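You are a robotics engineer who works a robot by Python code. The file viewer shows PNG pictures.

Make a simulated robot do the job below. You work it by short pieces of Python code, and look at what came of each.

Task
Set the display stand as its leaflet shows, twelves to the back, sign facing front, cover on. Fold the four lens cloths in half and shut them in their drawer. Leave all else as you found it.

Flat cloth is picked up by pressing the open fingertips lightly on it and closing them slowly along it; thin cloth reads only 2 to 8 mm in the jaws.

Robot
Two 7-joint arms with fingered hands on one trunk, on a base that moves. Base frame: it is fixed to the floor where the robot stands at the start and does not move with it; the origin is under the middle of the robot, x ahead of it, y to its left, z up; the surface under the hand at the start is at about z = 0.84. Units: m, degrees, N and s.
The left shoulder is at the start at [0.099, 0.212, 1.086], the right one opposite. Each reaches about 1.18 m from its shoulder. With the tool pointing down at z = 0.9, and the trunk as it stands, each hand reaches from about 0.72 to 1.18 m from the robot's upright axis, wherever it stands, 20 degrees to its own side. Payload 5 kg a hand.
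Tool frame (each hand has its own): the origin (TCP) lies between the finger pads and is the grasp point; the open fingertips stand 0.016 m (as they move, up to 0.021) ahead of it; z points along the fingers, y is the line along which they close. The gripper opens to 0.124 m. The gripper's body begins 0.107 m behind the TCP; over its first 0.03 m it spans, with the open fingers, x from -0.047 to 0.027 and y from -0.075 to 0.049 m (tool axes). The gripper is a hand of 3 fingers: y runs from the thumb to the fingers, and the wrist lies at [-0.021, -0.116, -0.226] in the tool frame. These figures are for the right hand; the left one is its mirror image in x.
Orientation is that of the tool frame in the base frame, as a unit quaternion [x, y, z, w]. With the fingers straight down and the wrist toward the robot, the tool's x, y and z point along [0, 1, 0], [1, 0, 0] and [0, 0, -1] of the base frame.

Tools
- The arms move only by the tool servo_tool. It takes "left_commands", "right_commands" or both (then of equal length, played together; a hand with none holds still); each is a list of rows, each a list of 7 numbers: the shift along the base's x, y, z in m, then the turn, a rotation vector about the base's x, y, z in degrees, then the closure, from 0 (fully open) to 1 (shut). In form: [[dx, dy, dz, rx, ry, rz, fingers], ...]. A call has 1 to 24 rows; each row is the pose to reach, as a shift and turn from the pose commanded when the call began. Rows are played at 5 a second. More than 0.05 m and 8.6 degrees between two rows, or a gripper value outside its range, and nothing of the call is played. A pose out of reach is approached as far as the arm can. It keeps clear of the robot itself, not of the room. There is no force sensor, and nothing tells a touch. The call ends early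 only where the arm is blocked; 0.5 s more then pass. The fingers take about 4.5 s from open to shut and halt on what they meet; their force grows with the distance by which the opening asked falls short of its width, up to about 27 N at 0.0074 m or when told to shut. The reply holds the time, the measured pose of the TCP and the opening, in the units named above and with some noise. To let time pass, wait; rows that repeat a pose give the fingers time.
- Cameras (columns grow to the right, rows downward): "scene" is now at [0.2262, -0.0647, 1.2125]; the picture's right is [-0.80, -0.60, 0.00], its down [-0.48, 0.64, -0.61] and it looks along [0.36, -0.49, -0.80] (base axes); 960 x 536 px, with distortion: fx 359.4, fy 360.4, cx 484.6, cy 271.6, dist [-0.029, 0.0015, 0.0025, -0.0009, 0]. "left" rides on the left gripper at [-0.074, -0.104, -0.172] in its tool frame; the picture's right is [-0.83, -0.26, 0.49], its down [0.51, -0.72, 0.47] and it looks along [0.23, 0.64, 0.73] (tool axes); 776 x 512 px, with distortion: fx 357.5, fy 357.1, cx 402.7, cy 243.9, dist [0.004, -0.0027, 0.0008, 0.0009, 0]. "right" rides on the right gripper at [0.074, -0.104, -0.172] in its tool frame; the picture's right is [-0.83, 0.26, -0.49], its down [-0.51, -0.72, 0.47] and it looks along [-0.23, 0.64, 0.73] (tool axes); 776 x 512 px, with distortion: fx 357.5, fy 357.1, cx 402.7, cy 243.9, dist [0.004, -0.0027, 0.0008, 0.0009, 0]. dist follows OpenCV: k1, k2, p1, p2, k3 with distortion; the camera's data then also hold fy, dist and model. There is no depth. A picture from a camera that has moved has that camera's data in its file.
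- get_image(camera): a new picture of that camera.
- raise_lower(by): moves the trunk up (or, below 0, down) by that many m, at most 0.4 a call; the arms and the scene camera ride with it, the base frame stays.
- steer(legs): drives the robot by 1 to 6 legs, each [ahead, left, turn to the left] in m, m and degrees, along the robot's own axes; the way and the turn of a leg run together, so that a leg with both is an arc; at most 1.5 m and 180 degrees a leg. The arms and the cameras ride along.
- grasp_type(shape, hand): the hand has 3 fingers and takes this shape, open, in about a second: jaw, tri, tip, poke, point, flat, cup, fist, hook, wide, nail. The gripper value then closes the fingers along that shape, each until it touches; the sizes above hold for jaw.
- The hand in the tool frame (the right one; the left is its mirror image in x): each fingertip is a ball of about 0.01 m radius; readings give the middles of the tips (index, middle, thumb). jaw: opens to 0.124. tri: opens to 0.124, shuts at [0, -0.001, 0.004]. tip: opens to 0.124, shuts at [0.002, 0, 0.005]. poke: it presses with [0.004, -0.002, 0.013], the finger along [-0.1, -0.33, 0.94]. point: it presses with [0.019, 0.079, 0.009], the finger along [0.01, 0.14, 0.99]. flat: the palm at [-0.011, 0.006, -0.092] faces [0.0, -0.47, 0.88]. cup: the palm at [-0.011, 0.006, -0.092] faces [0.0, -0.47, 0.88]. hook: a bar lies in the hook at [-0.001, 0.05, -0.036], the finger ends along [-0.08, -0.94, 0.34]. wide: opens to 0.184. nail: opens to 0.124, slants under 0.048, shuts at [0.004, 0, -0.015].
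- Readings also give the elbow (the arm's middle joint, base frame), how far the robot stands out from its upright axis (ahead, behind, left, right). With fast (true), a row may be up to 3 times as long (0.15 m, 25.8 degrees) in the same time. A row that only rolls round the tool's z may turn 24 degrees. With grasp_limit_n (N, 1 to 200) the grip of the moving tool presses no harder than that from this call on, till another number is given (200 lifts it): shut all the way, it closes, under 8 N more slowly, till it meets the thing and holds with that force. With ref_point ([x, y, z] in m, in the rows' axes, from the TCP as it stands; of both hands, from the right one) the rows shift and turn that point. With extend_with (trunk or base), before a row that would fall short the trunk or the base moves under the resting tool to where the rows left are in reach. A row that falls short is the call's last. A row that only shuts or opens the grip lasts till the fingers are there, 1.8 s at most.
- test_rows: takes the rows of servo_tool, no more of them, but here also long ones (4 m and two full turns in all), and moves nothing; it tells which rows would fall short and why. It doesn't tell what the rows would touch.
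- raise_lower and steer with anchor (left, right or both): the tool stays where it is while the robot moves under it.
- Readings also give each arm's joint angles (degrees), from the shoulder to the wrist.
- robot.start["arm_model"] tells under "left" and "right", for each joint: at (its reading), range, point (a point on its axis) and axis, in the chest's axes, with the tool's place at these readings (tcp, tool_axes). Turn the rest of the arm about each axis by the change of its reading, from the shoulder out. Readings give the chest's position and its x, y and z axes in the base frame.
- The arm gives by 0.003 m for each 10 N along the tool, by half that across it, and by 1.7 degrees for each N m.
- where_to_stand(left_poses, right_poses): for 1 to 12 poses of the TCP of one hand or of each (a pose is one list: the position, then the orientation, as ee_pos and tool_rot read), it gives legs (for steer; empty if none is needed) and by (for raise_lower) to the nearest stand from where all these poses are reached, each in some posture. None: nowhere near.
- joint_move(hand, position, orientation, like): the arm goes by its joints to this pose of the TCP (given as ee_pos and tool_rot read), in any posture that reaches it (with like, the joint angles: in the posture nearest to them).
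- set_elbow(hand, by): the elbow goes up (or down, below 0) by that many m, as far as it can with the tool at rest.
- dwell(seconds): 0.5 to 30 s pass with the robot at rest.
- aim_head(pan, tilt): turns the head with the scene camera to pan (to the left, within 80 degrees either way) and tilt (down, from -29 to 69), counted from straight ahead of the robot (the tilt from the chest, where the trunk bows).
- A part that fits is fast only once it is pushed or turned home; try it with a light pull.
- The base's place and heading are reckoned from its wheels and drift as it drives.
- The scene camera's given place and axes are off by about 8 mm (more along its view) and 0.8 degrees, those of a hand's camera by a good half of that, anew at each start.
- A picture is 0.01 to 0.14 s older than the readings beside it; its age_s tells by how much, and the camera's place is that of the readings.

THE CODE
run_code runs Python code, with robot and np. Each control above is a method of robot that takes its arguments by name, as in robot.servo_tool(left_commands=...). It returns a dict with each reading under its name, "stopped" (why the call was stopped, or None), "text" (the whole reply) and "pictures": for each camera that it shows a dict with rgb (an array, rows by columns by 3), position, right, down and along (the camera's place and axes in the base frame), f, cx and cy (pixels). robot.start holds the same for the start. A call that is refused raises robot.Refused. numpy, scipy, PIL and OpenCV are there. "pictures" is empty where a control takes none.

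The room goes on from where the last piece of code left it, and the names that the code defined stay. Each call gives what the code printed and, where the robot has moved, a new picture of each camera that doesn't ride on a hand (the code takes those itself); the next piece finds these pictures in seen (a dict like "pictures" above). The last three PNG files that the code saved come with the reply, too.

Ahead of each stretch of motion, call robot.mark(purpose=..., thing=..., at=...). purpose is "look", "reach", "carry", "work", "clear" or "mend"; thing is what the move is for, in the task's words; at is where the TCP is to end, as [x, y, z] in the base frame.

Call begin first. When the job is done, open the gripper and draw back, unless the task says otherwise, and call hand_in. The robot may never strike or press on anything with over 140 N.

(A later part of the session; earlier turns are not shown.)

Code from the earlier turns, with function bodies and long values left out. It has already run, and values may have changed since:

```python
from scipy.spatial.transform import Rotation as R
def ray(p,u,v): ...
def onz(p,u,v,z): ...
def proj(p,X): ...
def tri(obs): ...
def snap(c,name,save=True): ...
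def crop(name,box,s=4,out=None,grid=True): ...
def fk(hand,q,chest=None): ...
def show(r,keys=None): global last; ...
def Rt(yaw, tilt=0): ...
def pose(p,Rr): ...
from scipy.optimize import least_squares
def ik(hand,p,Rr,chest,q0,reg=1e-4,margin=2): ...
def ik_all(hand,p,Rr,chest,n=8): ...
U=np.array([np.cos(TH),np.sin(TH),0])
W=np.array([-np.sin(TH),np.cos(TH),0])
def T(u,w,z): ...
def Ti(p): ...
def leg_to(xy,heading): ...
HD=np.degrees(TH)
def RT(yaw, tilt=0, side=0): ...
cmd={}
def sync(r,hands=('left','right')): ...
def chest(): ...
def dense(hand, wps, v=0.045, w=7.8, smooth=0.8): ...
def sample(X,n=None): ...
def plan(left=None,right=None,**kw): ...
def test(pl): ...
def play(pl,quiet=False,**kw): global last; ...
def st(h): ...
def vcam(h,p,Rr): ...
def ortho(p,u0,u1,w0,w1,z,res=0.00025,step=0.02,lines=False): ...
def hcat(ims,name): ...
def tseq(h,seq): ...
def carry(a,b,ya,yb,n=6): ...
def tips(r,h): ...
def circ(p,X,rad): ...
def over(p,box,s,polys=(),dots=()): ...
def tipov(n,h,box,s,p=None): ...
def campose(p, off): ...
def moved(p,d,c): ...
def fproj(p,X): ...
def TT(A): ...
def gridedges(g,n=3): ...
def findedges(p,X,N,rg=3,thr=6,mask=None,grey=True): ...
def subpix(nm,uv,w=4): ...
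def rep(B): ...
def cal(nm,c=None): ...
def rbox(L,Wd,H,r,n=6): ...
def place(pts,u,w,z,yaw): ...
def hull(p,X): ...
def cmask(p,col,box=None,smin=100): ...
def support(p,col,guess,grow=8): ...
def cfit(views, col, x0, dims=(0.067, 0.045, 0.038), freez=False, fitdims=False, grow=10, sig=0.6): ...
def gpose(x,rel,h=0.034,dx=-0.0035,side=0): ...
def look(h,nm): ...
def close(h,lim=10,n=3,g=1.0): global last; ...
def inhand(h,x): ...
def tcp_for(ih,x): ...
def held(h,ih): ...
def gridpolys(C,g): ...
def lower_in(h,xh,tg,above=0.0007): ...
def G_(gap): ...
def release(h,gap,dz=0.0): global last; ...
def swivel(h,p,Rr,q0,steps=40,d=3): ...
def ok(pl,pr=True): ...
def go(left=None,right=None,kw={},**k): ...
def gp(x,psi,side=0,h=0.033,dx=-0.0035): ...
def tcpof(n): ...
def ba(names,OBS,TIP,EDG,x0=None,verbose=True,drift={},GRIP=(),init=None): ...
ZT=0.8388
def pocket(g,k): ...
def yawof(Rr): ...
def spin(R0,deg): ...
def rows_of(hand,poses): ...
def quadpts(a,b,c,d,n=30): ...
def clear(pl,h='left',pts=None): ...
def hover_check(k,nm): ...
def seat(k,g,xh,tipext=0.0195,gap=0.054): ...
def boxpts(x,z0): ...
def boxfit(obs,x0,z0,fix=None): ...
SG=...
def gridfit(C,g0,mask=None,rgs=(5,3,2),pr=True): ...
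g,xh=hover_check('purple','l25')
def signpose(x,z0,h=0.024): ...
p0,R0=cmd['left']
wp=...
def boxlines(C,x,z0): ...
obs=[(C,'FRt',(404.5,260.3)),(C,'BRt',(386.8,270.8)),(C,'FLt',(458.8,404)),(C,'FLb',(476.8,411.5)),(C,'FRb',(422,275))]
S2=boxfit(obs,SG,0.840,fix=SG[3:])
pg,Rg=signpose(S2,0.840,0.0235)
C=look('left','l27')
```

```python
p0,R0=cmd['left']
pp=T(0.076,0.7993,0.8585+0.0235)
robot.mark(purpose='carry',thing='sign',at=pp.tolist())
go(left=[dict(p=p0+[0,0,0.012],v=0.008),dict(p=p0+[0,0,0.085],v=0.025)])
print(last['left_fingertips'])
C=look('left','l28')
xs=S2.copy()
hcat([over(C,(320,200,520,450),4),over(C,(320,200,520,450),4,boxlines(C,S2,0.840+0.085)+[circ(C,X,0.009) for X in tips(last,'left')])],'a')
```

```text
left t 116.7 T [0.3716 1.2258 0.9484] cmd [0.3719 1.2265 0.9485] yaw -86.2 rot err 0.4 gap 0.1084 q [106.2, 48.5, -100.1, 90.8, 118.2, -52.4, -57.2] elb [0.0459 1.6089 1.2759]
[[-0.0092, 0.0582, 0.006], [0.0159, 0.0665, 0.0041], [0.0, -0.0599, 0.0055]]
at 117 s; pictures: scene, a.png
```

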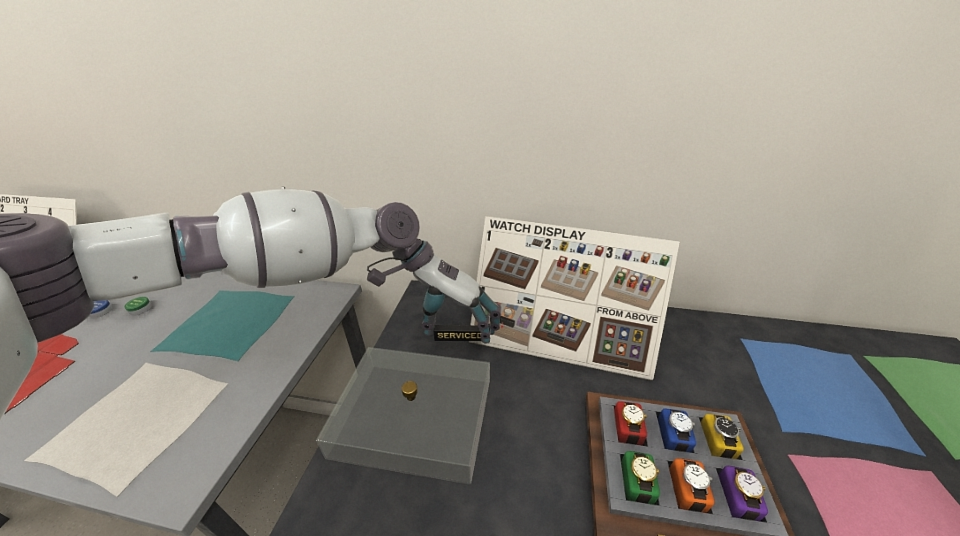

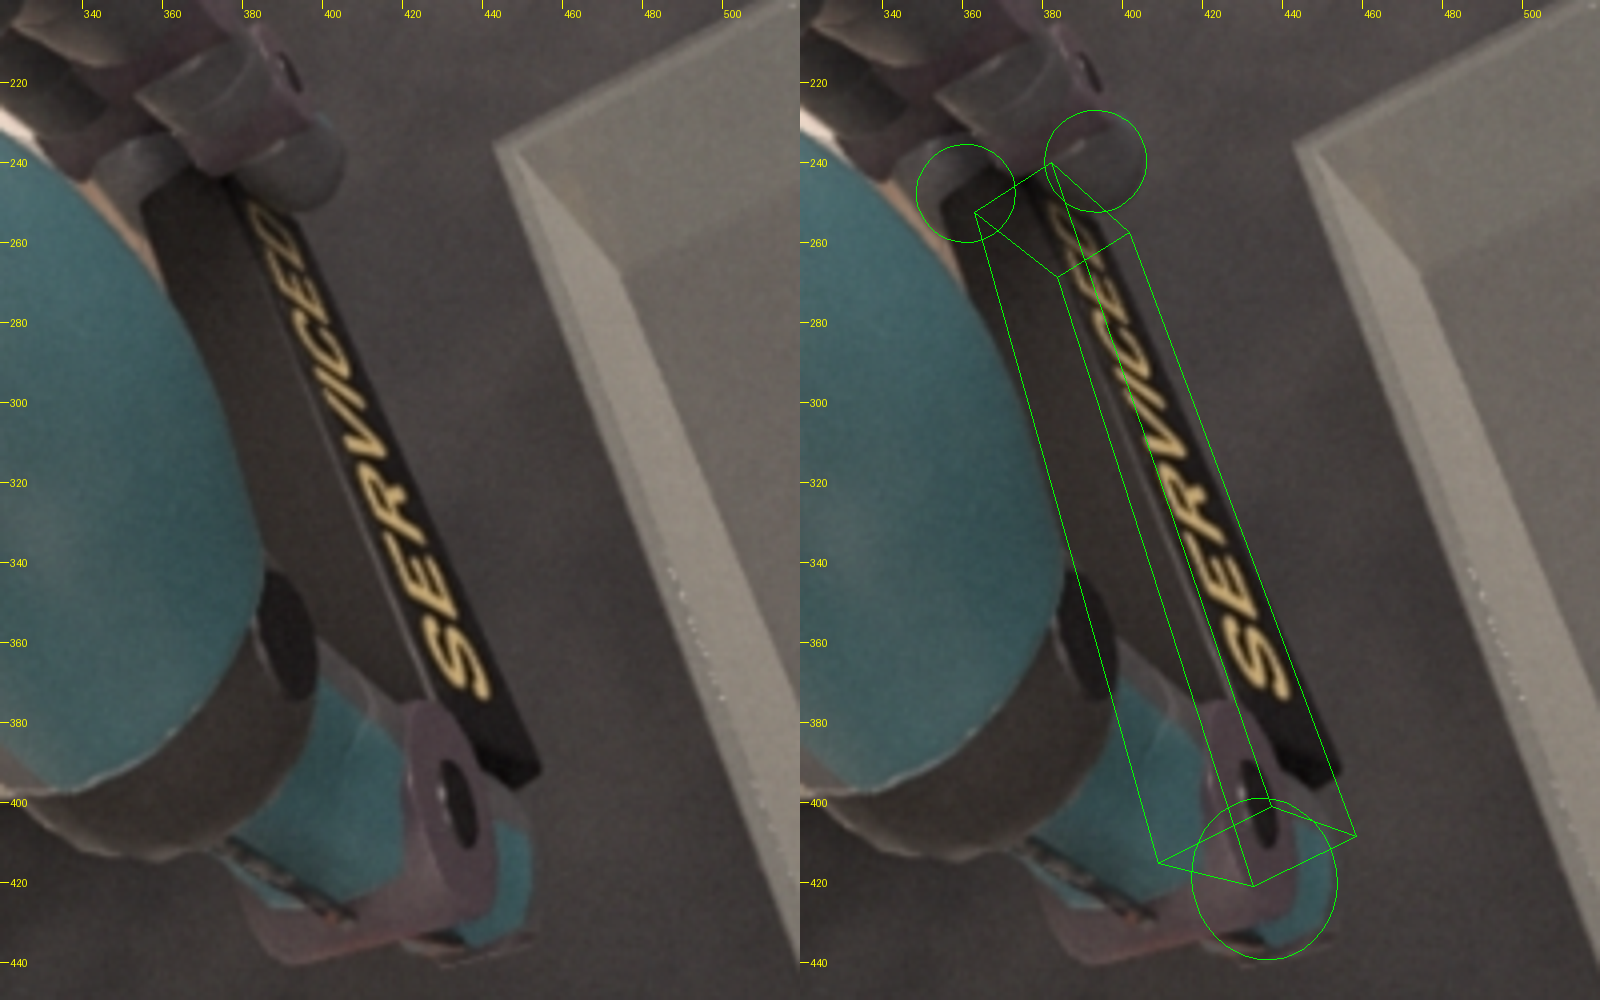

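```python
S=look('scene','s7');C=look('left','l29')
def bright(p,gain=2.2):
    q=dict(p);q['rgb']=(255*(p['rgb']/255.*gain).clip(0,1)**0.9).astype('uint8');return q
over(bright(S),(410,300,510,360),14).save('a.png')
hcat([over(bright(C),(340,220,420,300),10),over(bright(C),(400,345,480,425),10)],'b')
print(robot.get_image(camera='left')['text'])
```

```text
taken
at 117 s; pictures: a.png, b.png
```

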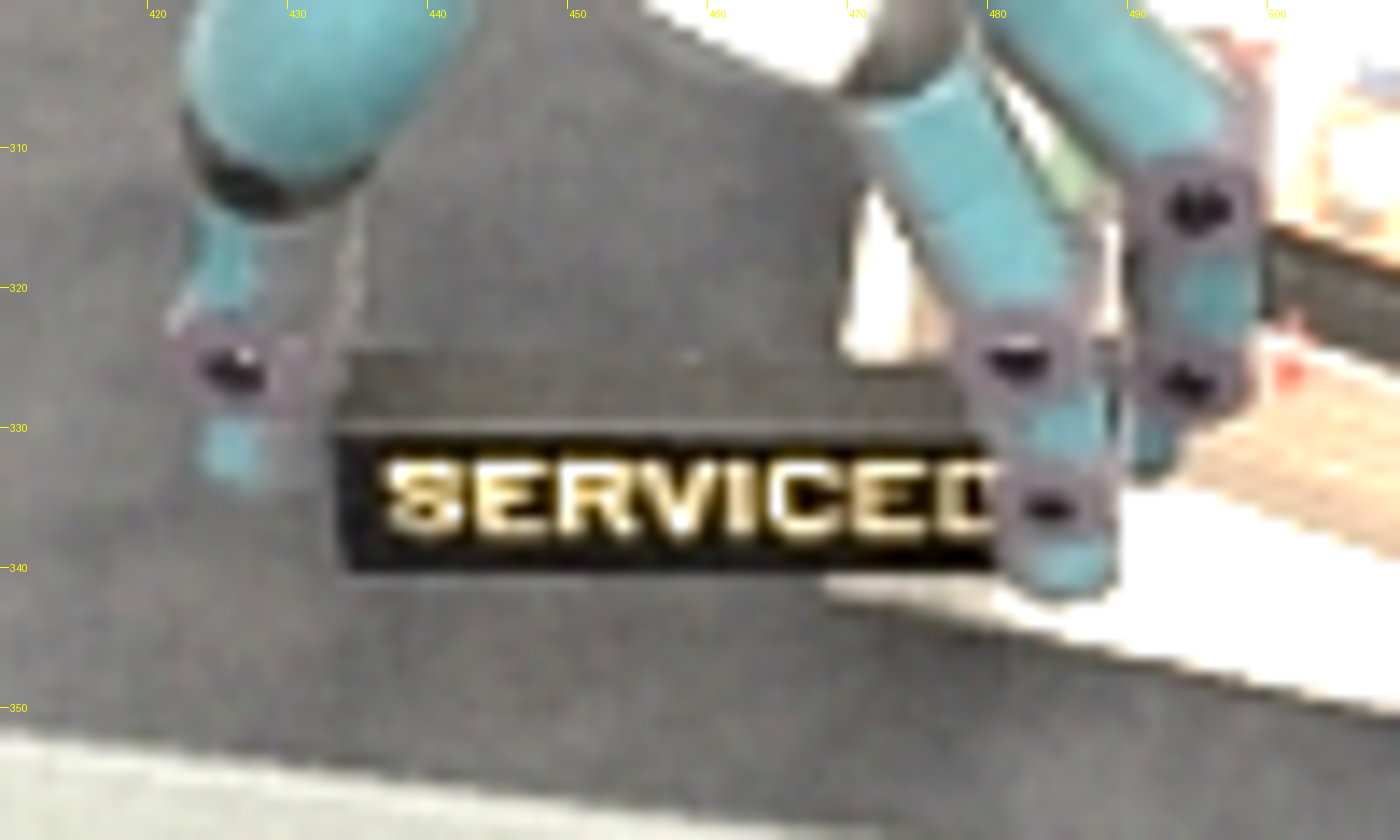

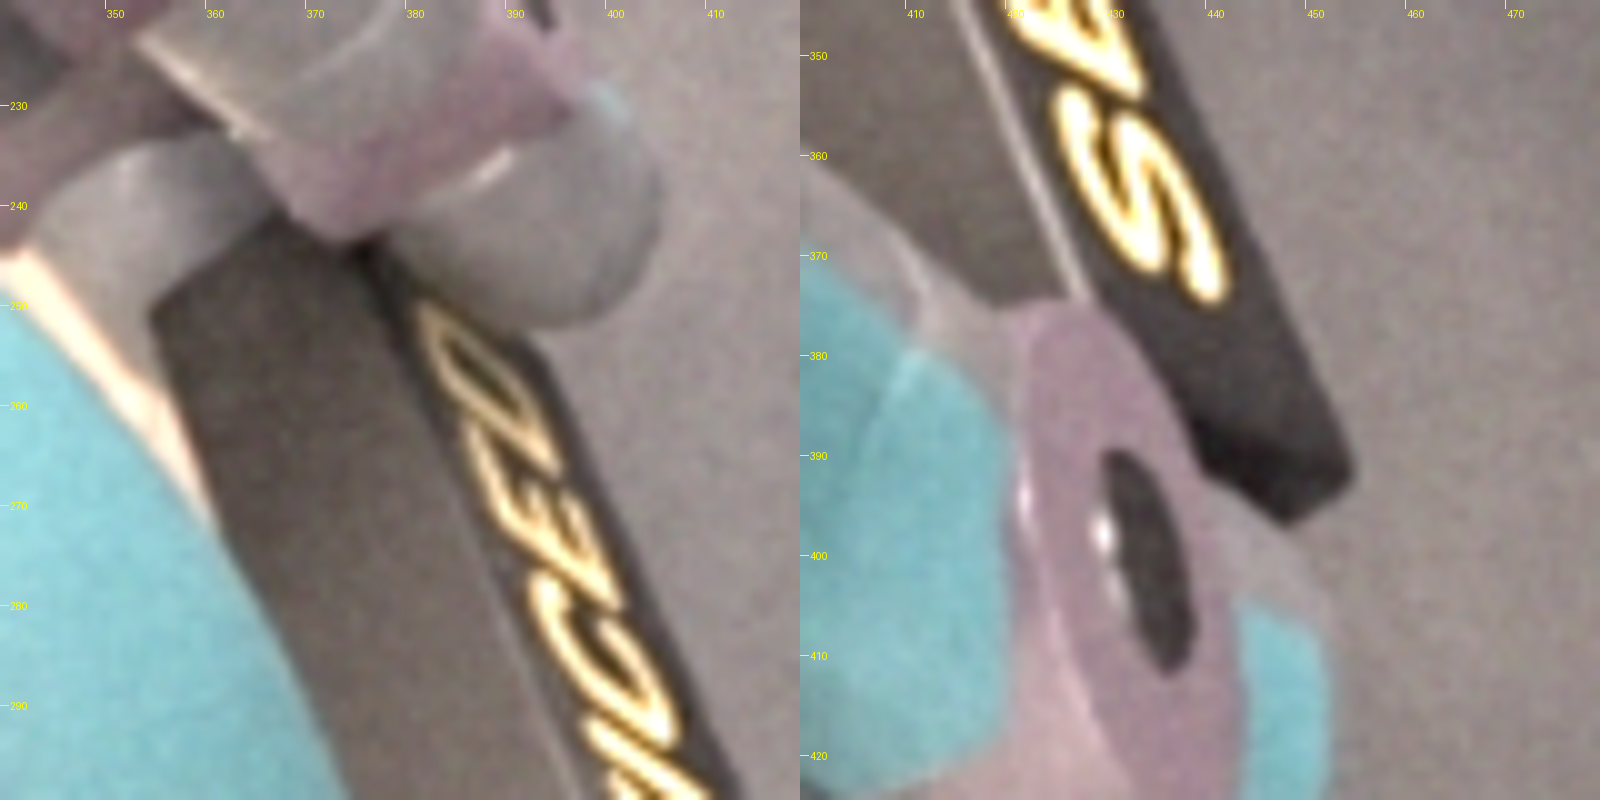

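```python
SD=np.array([0.0164,0.109,0.0278])
def sbox(x,dims=None):
    L,Wd,H=SD if dims is None else dims
    Rr=R.from_euler('z',HD,degrees=True)*R.from_rotvec(x[3:6])
    return {a+b+c:T(*x[:3])+Rr.apply([sa*L/2,sb*Wd/2,hz]) for a,sa in(('B',1),('F',-1)) for b,sb in(('L',1),('R',-1)) for c,hz in(('t',H),('b',0))}
def fit6(obs,x0,dims=None,prior=(.01,.01,.01,.2,.2,.2),sceneoff=0.002):
    x0=np.array(x0,float)
    def res(x):
        b=sbox(x,dims);o=[]
        for C,k,uv,*sg in obs:
            off=x[6:9] if C['f']>359 else 0;sg=sg[0] if sg else 0.5
            if isinstance(k,str): o+=list((fproj(C,b[k]+off)[0]-uv)/sg)
            else:
                A=np.array([b[k[0]],b[k[1]]])+off;q=fproj(C,A[0]+np.linspace(0,1,21)[:,None]*(A[1]-A[0]));i=np.clip(np.linalg.norm(q-uv,axis=1).argmin(),0,19);t=q[i+1]-q[i];t/=np.linalg.norm(t);d=np.array(uv)-q[i];o.append((t[0]*d[1]-t[1]*d[0])/sg)
        return np.r_[o,(x[:6]-x0)/prior,x[6:9]/sceneoff]
    s=least_squares(res,np.r_[x0,0,0,0],x_scale=0.01);print('res',s.fun[:-9].round(1),'scene off',s.x[6:].round(4))
    cov=np.sqrt(np.diag(np.linalg.inv(s.jac.T@s.jac)));print('pos',s.x[:3].round(4),'rot',np.degrees(s.x[3:6]).round(1),'sd',cov[:3].round(4),np.degrees(cov[3:6]).round(1));return s.x[:6]
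def lines6(C,x,dims=None):
    b=sbox(x,dims);return [fproj(C,np.array([b[k] for k in ks])) for ks in (('FLt','FRt','BRt','BLt','FLt','FLb','FRb','FRt'),('FLb','BLb','BLt'),('BLb','BRb','FRb'),('BRb','BRt'))]
obs=[(C,'BRt',(354.3,251)),(C,'FRb',(394,255),1.0),(C,'FLb',(455.5,392)),(C,('FLt','FRt'),(427.5,374.5)),(C,('FLt','FRt'),(397,297)),(C,('FLt','FRt'),(376,247)),(C,('BLt','BRt'),(361.5,272)),(C,('BRt','FRt'),(367,241.5)),(C,('FLb','BLb'),(448,397)),(C,('FLb','FLt'),(441,387.5)),(C,('FLb','FRb'),(413.5,299)),(C,('FLb','FRb'),(434,345)),
(S,'FLt',(433,330.2)),(S,'FLb',(434.3,340.4)),(S,('FLt','FRt'),(478,330.2)),(S,('FLb','FRb'),(480,340.5)),(S,('BLt','BRt'),(477,325.4)),(S,('BLt','BRt'),(437,324.5))]
xs=fit6(obs,[0.376,1.224,0.925,0,0,0.15])
hcat([over(bright(C),(320,200,520,450),4,lines6(C,xs)),over(bright(S),(410,300,510,360),9,lines6(S,xs))],'a')
Rn=R.from_quat(last['left_tool_rot']);print({k:Rn.inv().apply(v-last['left_ee_pos']).round(4) for k,v in sbox(xs).items()})
```

```text
res [ 0.1  0.2 -0.1 -0.5 -0.3  0.8 -0.7  1.2 -0.1 -0.1  0.1 -0.2 -0.3 -0.4
 -0.4  0.5 -0.2 -0.  -0.8 -0.7  0.1  0.4 -0.6] scene off [-0.0006  0.002  -0.0003]
pos [0.3762 1.2196 0.9243] rot [-0.1  2.1  8.6] sd [0.0004 0.0006 0.001 ] [0.6 0.5 0.2]
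{'BLt': array([ 0.0089, -0.0485, -0.0034]), 'BLb': array([ 0.0078, -0.0485,  0.0244]), 'BRt': array([ 0.0179,  0.0601, -0.0033]), 'BRb': array([0.0168, 0.0602, 0.0245]), 'FLt': array([-0.0074, -0.0472, -0.0041]), 'FLb': array([-0.0085, -0.0471,  0.0237]), 'FRt': array([ 0.0016,  0.0615, -0.004 ]), 'FRb': array([0.0005, 0.0615, 0.0238])}
at 117 s; pictures: a.png
```

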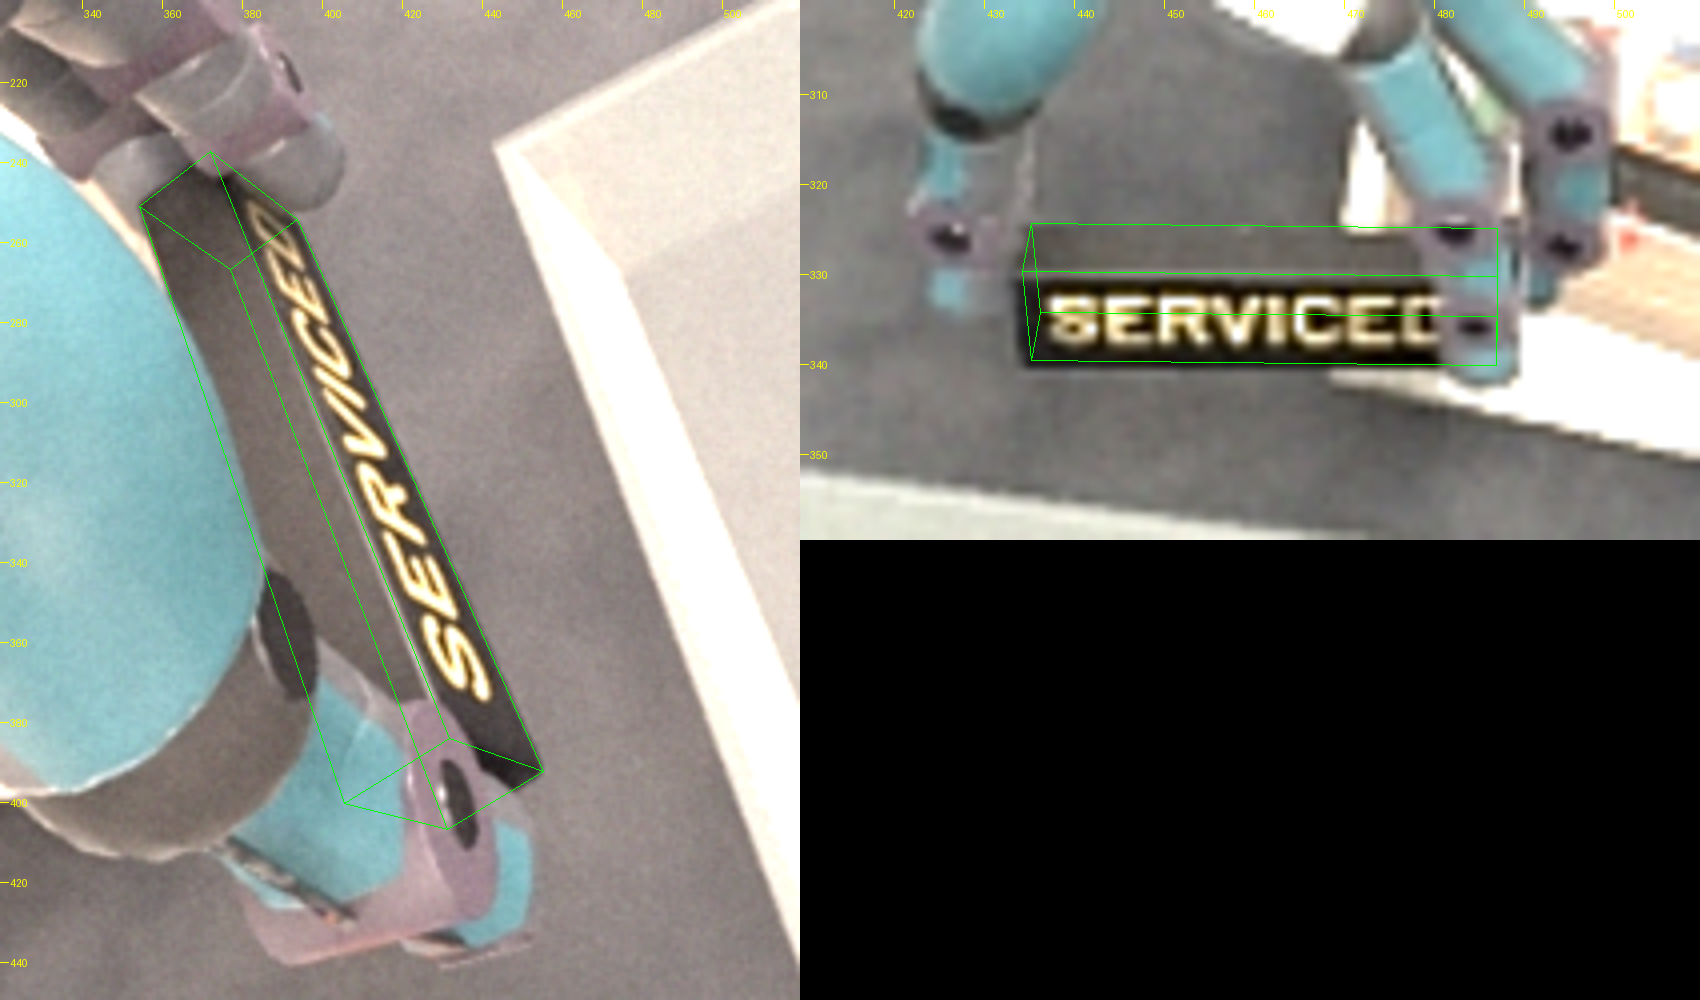

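```python
def inhand6(x):
    Rn=R.from_quat(last['left_tool_rot']);return Rn.inv().apply(T(*x[:3])-last['left_ee_pos']),Rn.inv()*R.from_euler('z',HD,degrees=True)*R.from_rotvec(x[3:6])
def held6(ih):
    Rn=R.from_quat(last['left_tool_rot']);return np.r_[Ti(last['left_ee_pos']+Rn.apply(ih[0])),(R.from_euler('z',-HD,degrees=True)*Rn*ih[1]).as_rotvec()]
IH=inhand6(xs);SLT=np.array([0.078,0.7993,0.8585,-0.3]);pp,Rp=tcp_for(IH,SLT);p0,R0=cmd['left']
robot.mark(purpose='carry',thing='sign',at=pp.tolist())
go(left=[dict(p=T(0.27,1.06,0.965),v=0.035),dict(p=pp+[0,0,0.07]+0.01*W,R=Rp,v=0.035),dict(p=pp+[0,0,0.013],v=0.02)],smooth=1.2)
print(last['left_fingertips'])
C=look('left','l30');xe=held6(IH);print(xe[:3],np.degrees(xe[3:]))
def slotpolys(C,s,z=0.862): return [fproj(C,place(np.array([[l/2*a,w/2*b,0] for a,b in((1,1),(1,-1),(-1,-1),(-1,1),(1,1))]),s[0],s[1],z,s[3])) for l,w in((0.021,0.1145),(0.027,0.1205))]
hcat([over(bright(C,1.5),(320,200,520,450),4),over(bright(C,1.5),(320,200,520,450),4,lines6(C,xe)+slotpolys(C,SLT))],'a')
```

```text
left t 121.1 T [0.0732 0.8059 0.895 ] cmd [0.0735 0.8062 0.8954] yaw -94.9 rot err 0.3 gap 0.1073 q [106.2, 11.0, -110.2, 114.3, 62.9, -37.3, 18.9] elb [0.1772 1.3328 1.2601]
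[[-0.0092, 0.0582, 0.006], [0.0159, 0.0665, 0.0041], [0.0, -0.0593, 0.0041]]
[0.0777 0.7989 0.8711] [-0.26876988 -0.00153014 -0.14061689]
at 121 s; pictures: scene, a.png
```

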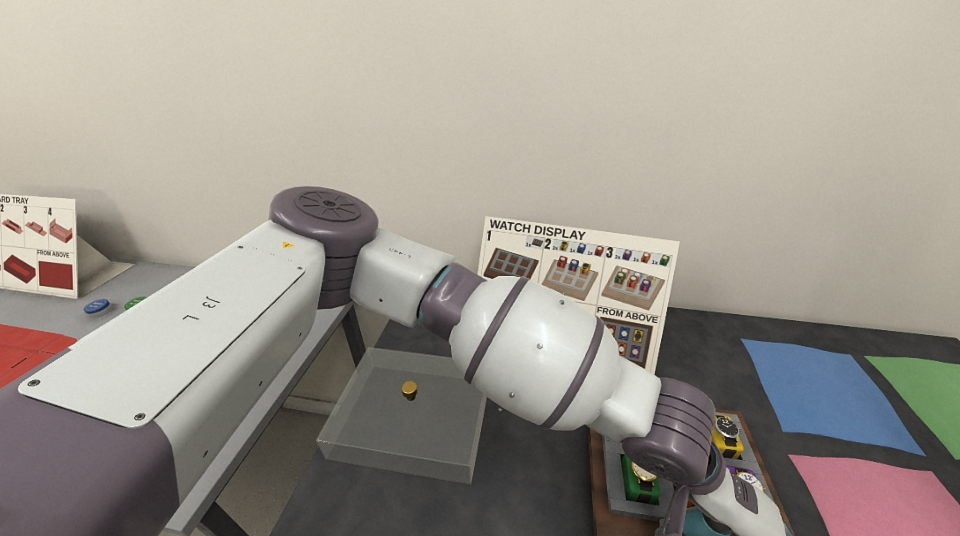

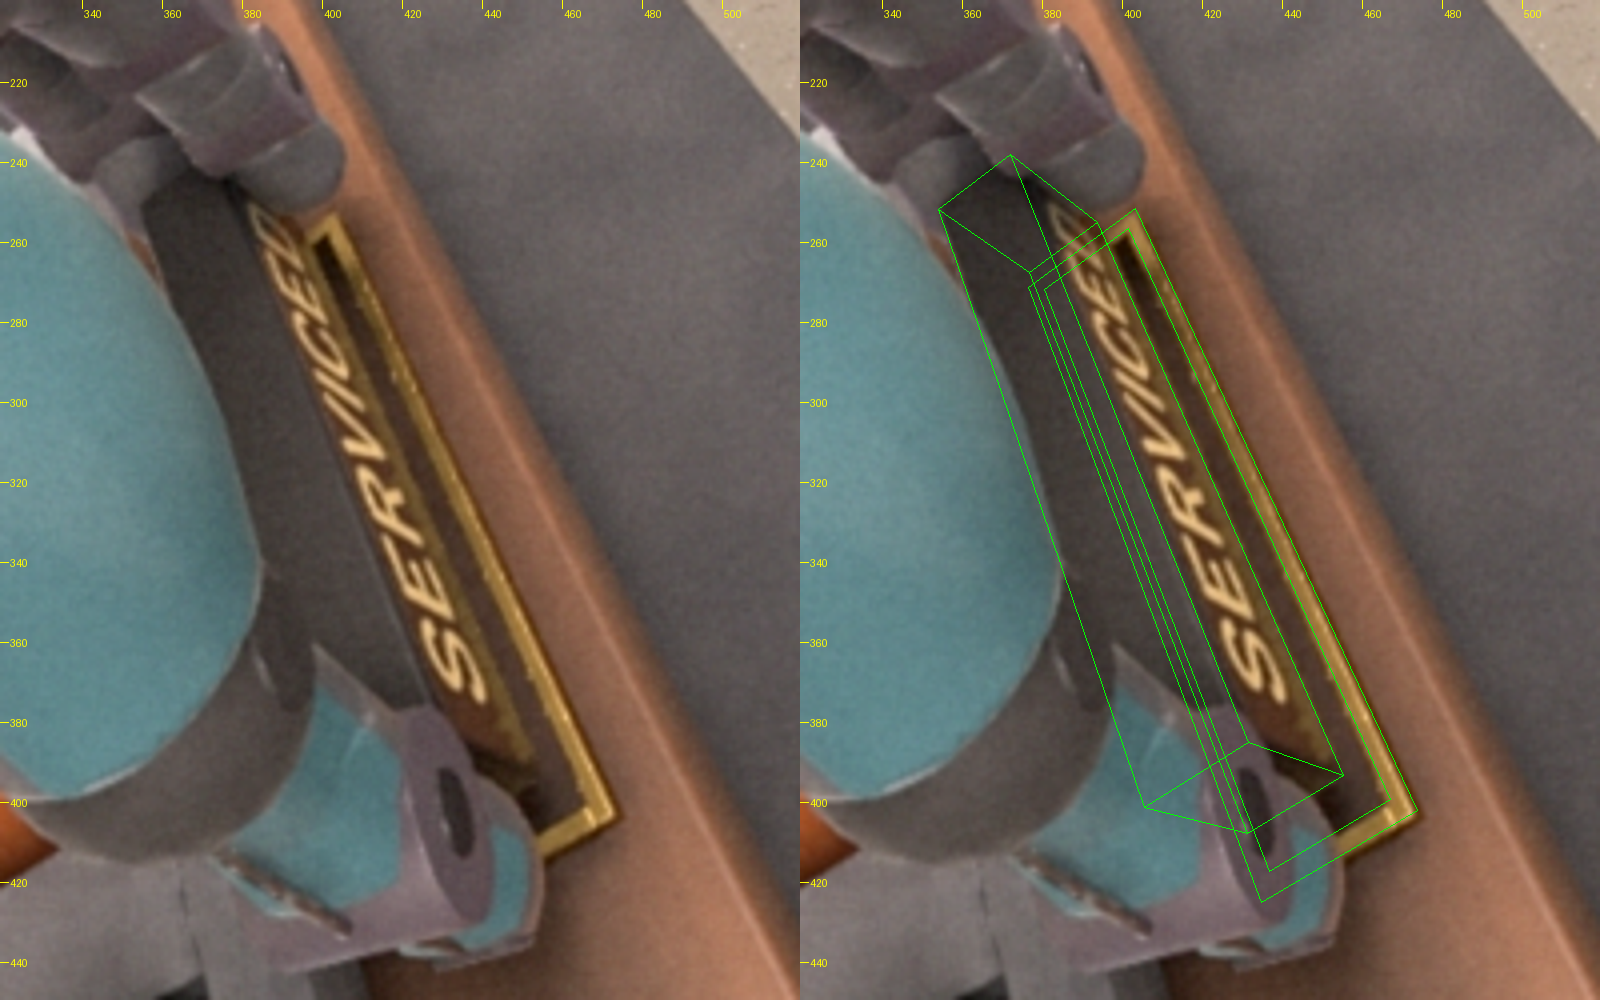

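```python
p0,R0=cmd['left']
go(left=[dict(p=p0+0.0009*W+0.0002*U+[0,0,-0.0122],v=0.005)])
C=look('left','l31');xe=held6(IH);print(xe[:3],np.degrees(xe[3:]),last['left_fingertips'])
hcat([over(bright(C,1.5),(320,200,520,450),4),over(bright(C,1.5),(320,200,520,450),4,lines6(C,xe)+slotpolys(C,SLT))],'a')
```

```text
left t 122.3 T [0.0733 0.8064 0.8852] cmd [0.0737 0.8071 0.8832] yaw -95.0 rot err 0.7 gap 0.1069 q [105.0, 11.3, -110.6, 113.9, 61.4, -36.8, 18.9] elb [0.1757 1.3347 1.2499]
[0.0779 0.7992 0.8614] [-0.70997979 -0.16317687 -0.26207299] [[-0.0092, 0.0582, 0.006], [0.0159, 0.0665, 0.0041], [0.0, -0.0593, 0.0041]]
at 122 s; pictures: scene, a.png
```

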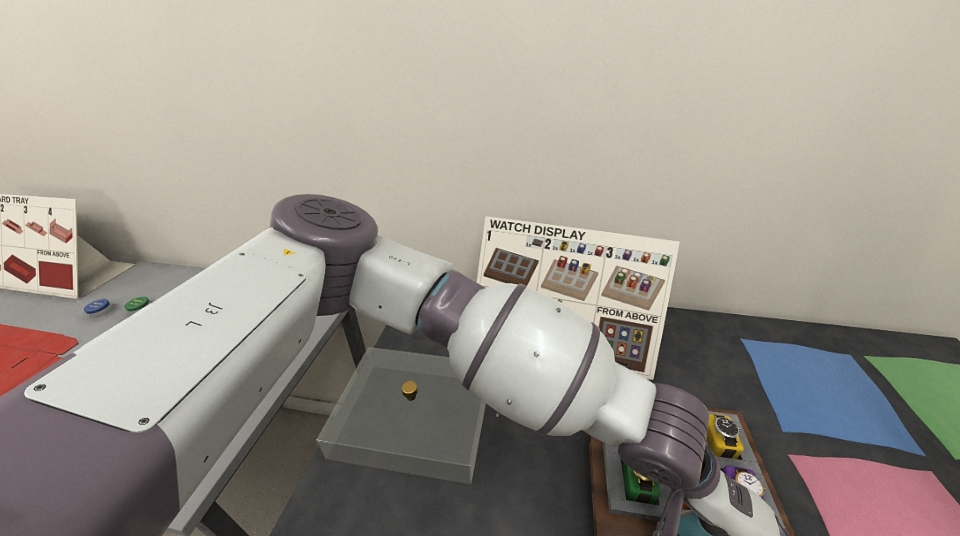

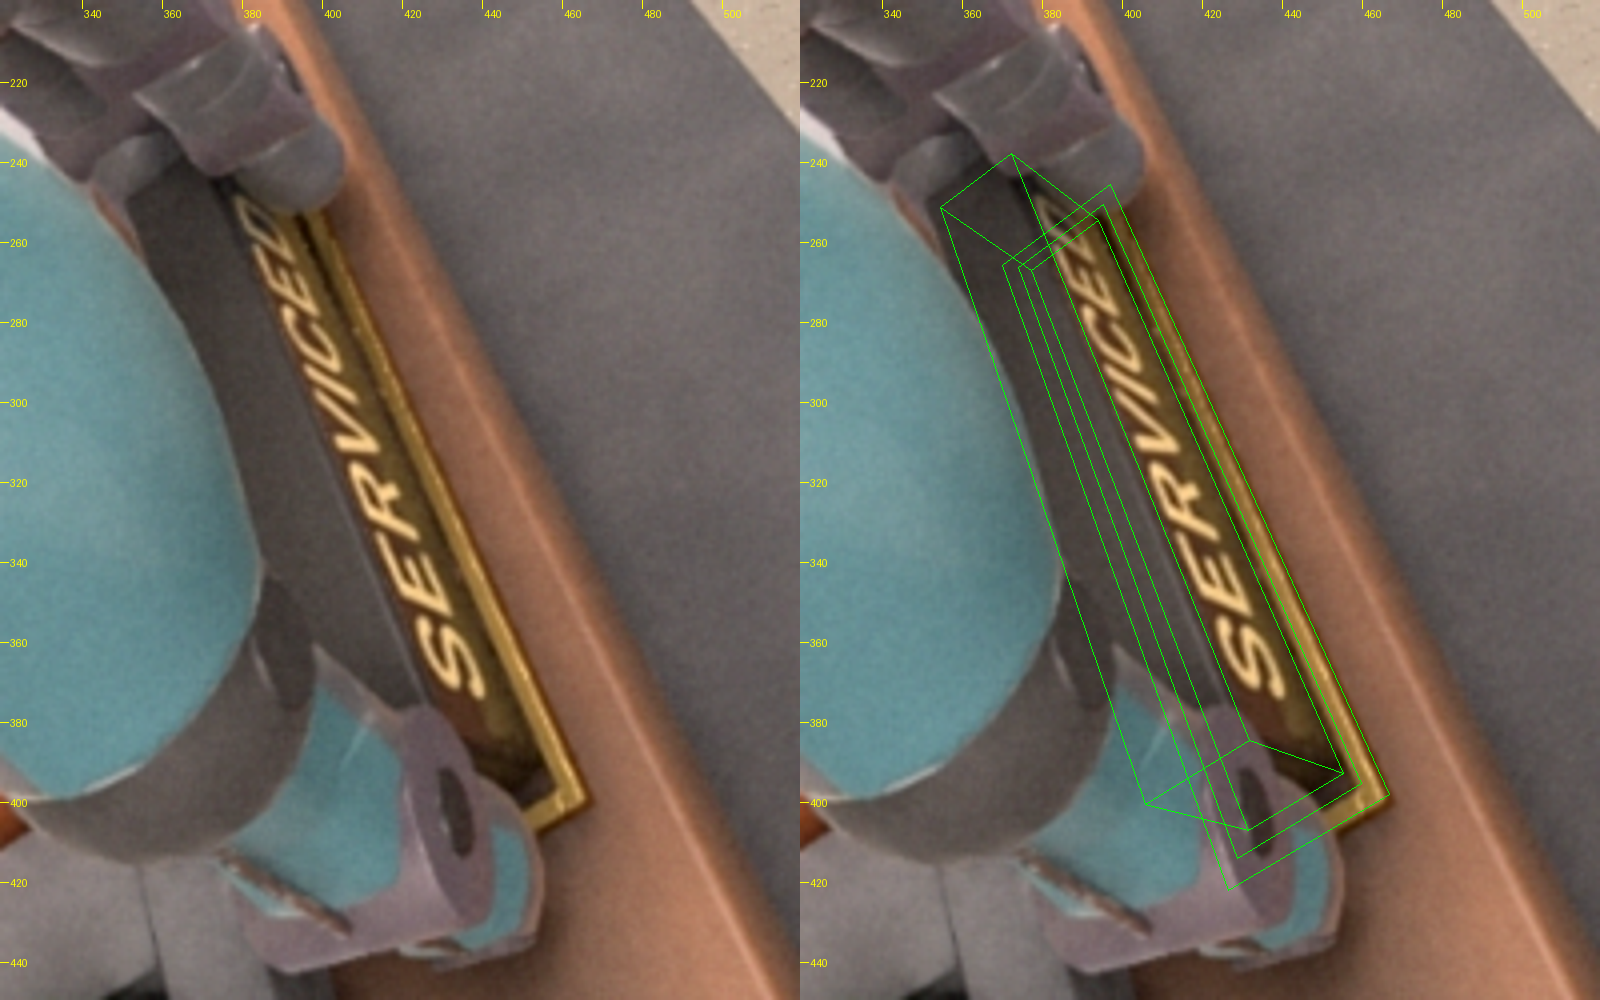

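```python
C=look('left','l32')
hcat([over(bright(C,2),(345,225,415,295),12),over(bright(C,2),(420,360,480,420),14)],'a')
```

```text
at 122 s; pictures: a.png
```

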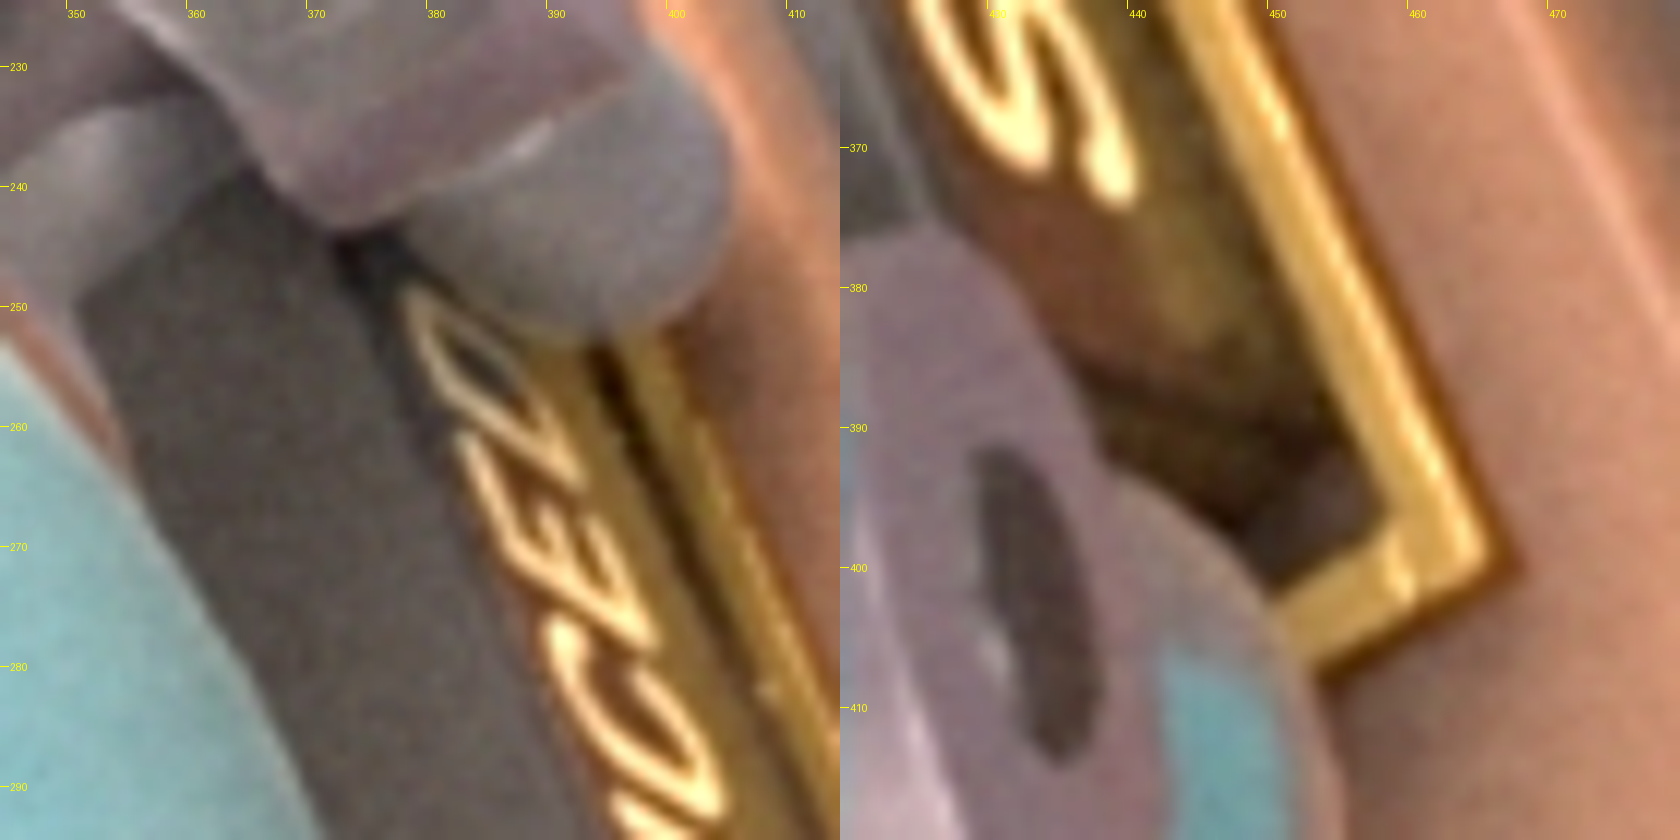

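```python
for z in (0.859,0.861,0.863):
    print(z,'sign FLb',Ti(onz(C,454,391.5,z)),'rim inner FL',Ti(onz(C,458.6,396.7,z)),'front edge right: sign',Ti(onz(C,394,256,z)),'rim',Ti(onz(C,396.8,256,z)))
A=cal('l30');L22=cal('l22');L19=cal('l19')
print('FLo',[(Ti(X),e) for X,e in [tri([(L22,636.8,362.5),(A,473.3,403.3),(C,465.8,399.5),(L19,541.5,259.5)])]])
print('FRo',[(Ti(X),e) for X,e in [tri([(L22,529.3,208.3),(A,402.8,252.5),(L19,473,161.3)])]])
print('FLi',[(Ti(X),e) for X,e in [tri([(L22,627.5,360),(A,466.3,400.3),(C,458.6,396.7)])]])
print('FRi',[(Ti(X),e) for X,e in [tri([(L22,528.2,214.2),(A,400.5,257.5)])]])
```

```text
0.859 sign FLb [0.071  0.8522 0.859 ] rim inner FL [0.0697 0.8558 0.859 ] front edge right: sign [0.0709 0.743  0.859 ] rim [0.0689 0.7447 0.859 ]
0.861 sign FLb [0.0703 0.8529 0.861 ] rim inner FL [0.0691 0.8565 0.861 ] front edge right: sign [0.0702 0.7448 0.861 ] rim [0.0682 0.7465 0.861 ]
0.863 sign FLb [0.0696 0.8536 0.863 ] rim inner FL [0.0684 0.8572 0.863 ] front edge right: sign [0.0696 0.7466 0.863 ] rim [0.0675 0.7483 0.863 ]
FLo [(array([0.065 , 0.8603, 0.8638]), [[0.7, 0.8], [-0.3, -0.4], [-0.1, -0.6], [-0.1, 0.2]])]
FRo [(array([0.0644, 0.7403, 0.8636]), [[0.6, 0.3], [-0.2, -0.5], [-0.3, 0.2]])]
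FLi [(array([0.0681, 0.8571, 0.8632]), [[0.1, 0.4], [-0.2, 0.0], [0.1, -0.4]])]
FRi [(array([0.0676, 0.7444, 0.8644]), [[-0.0, -0.1], [0.0, 0.1]])]
at 122 s; pictures: none, as the robot has not moved
```

```python
p0,R0=cmd['left'];d=0.0025*W-0.0003*U
robot.mark(purpose='mend',thing='sign',at=(p0+d).tolist())
go(left=[dict(p=p0+[0,0,0.003],v=0.004),dict(p=p0+d+[0,0,0.003],v=0.002),dict(p=p0+d+[0,0,-0.0003],v=0.003)],smooth=0.4)
C=look('left','l33');print(last['left_fingertips'])
hcat([over(bright(C,2),(345,225,415,295),12),over(bright(C,2),(420,360,480,420),14)],'a')
```

```text
left t 123.5 T [0.073  0.809  0.8832] cmd [0.0734 0.8096 0.8829] yaw -94.9 rot err 0.2 gap 0.1073 q [105.1, 11.3, -110.7, 114.0, 61.8, -37.1, 18.8] elb [0.1759 1.3349 1.2509]
[[-0.0092, 0.0582, 0.006], [0.0159, 0.0665, 0.0041], [0.0009, -0.0605, 0.0039]]
at 124 s; pictures: scene, a.png
```

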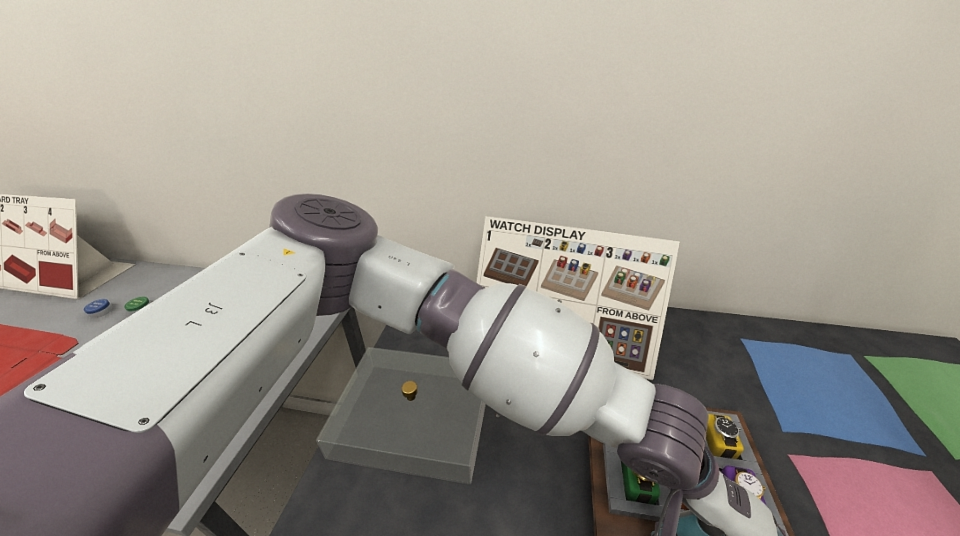

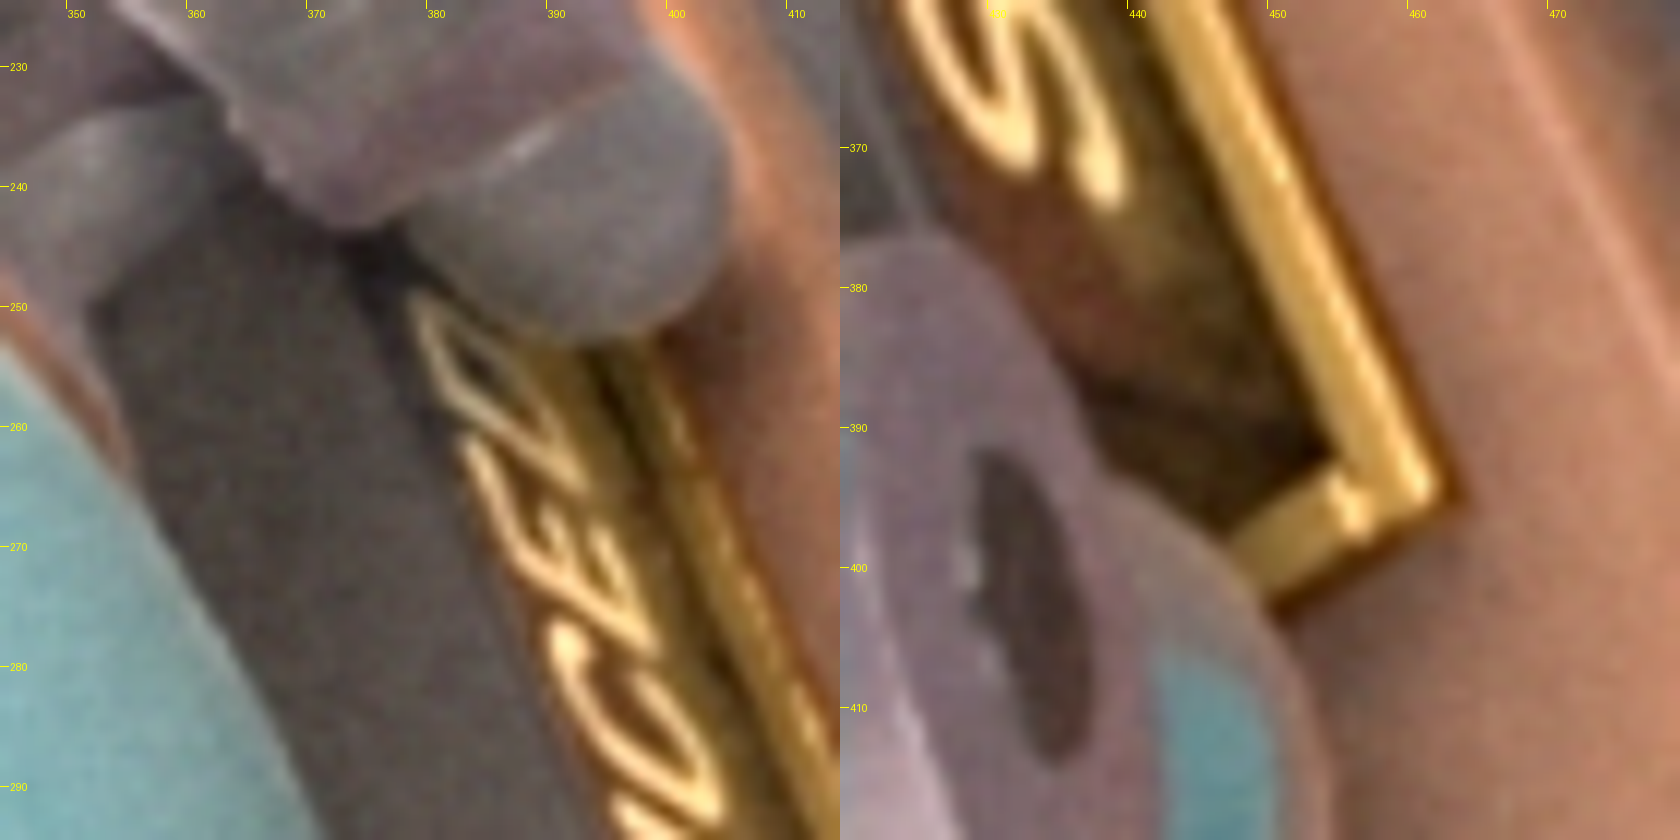

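```python
robot.mark(purpose='clear',thing='sign',at=(cmd['left'][0]+[0,0,0.05]).tolist())
r=release('left',0.1245)
C=look('left','l34');a=over(bright(C,1.5),(320,200,520,450),4)
p0,R0=cmd['left']
go(left=[dict(p=p0-0.004*W+[0,0,0.003],v=0.005),dict(p=p0-0.004*W+[0,0,0.05],v=0.02)],smooth=0.5)
C=look('left','l35');xe=np.array([0.078,0.8005,0.8587,0,0,-0.005])
hcat([a,over(bright(C,1.5),(340,220,540,470),4),over(bright(C,1.5),(340,220,540,470),4,lines6(C,xe))],'a')
```

```text
release t 125.3 gap 0.1224 [[-0.009, 0.0715, 0.0041], [0.0154, 0.0719, 0.0049], [0.0, -0.072, 0.0013]]
left t 126.8 T [0.0729 0.8054 0.9321] cmd [0.0734 0.8056 0.9329] yaw -94.9 rot err 0.3 gap 0.1224 q [109.5, 11.3, -108.5, 116.1, 66.5, -38.2, 18.9] elb [0.179  1.3348 1.2881]
at 127 s; pictures: scene
```

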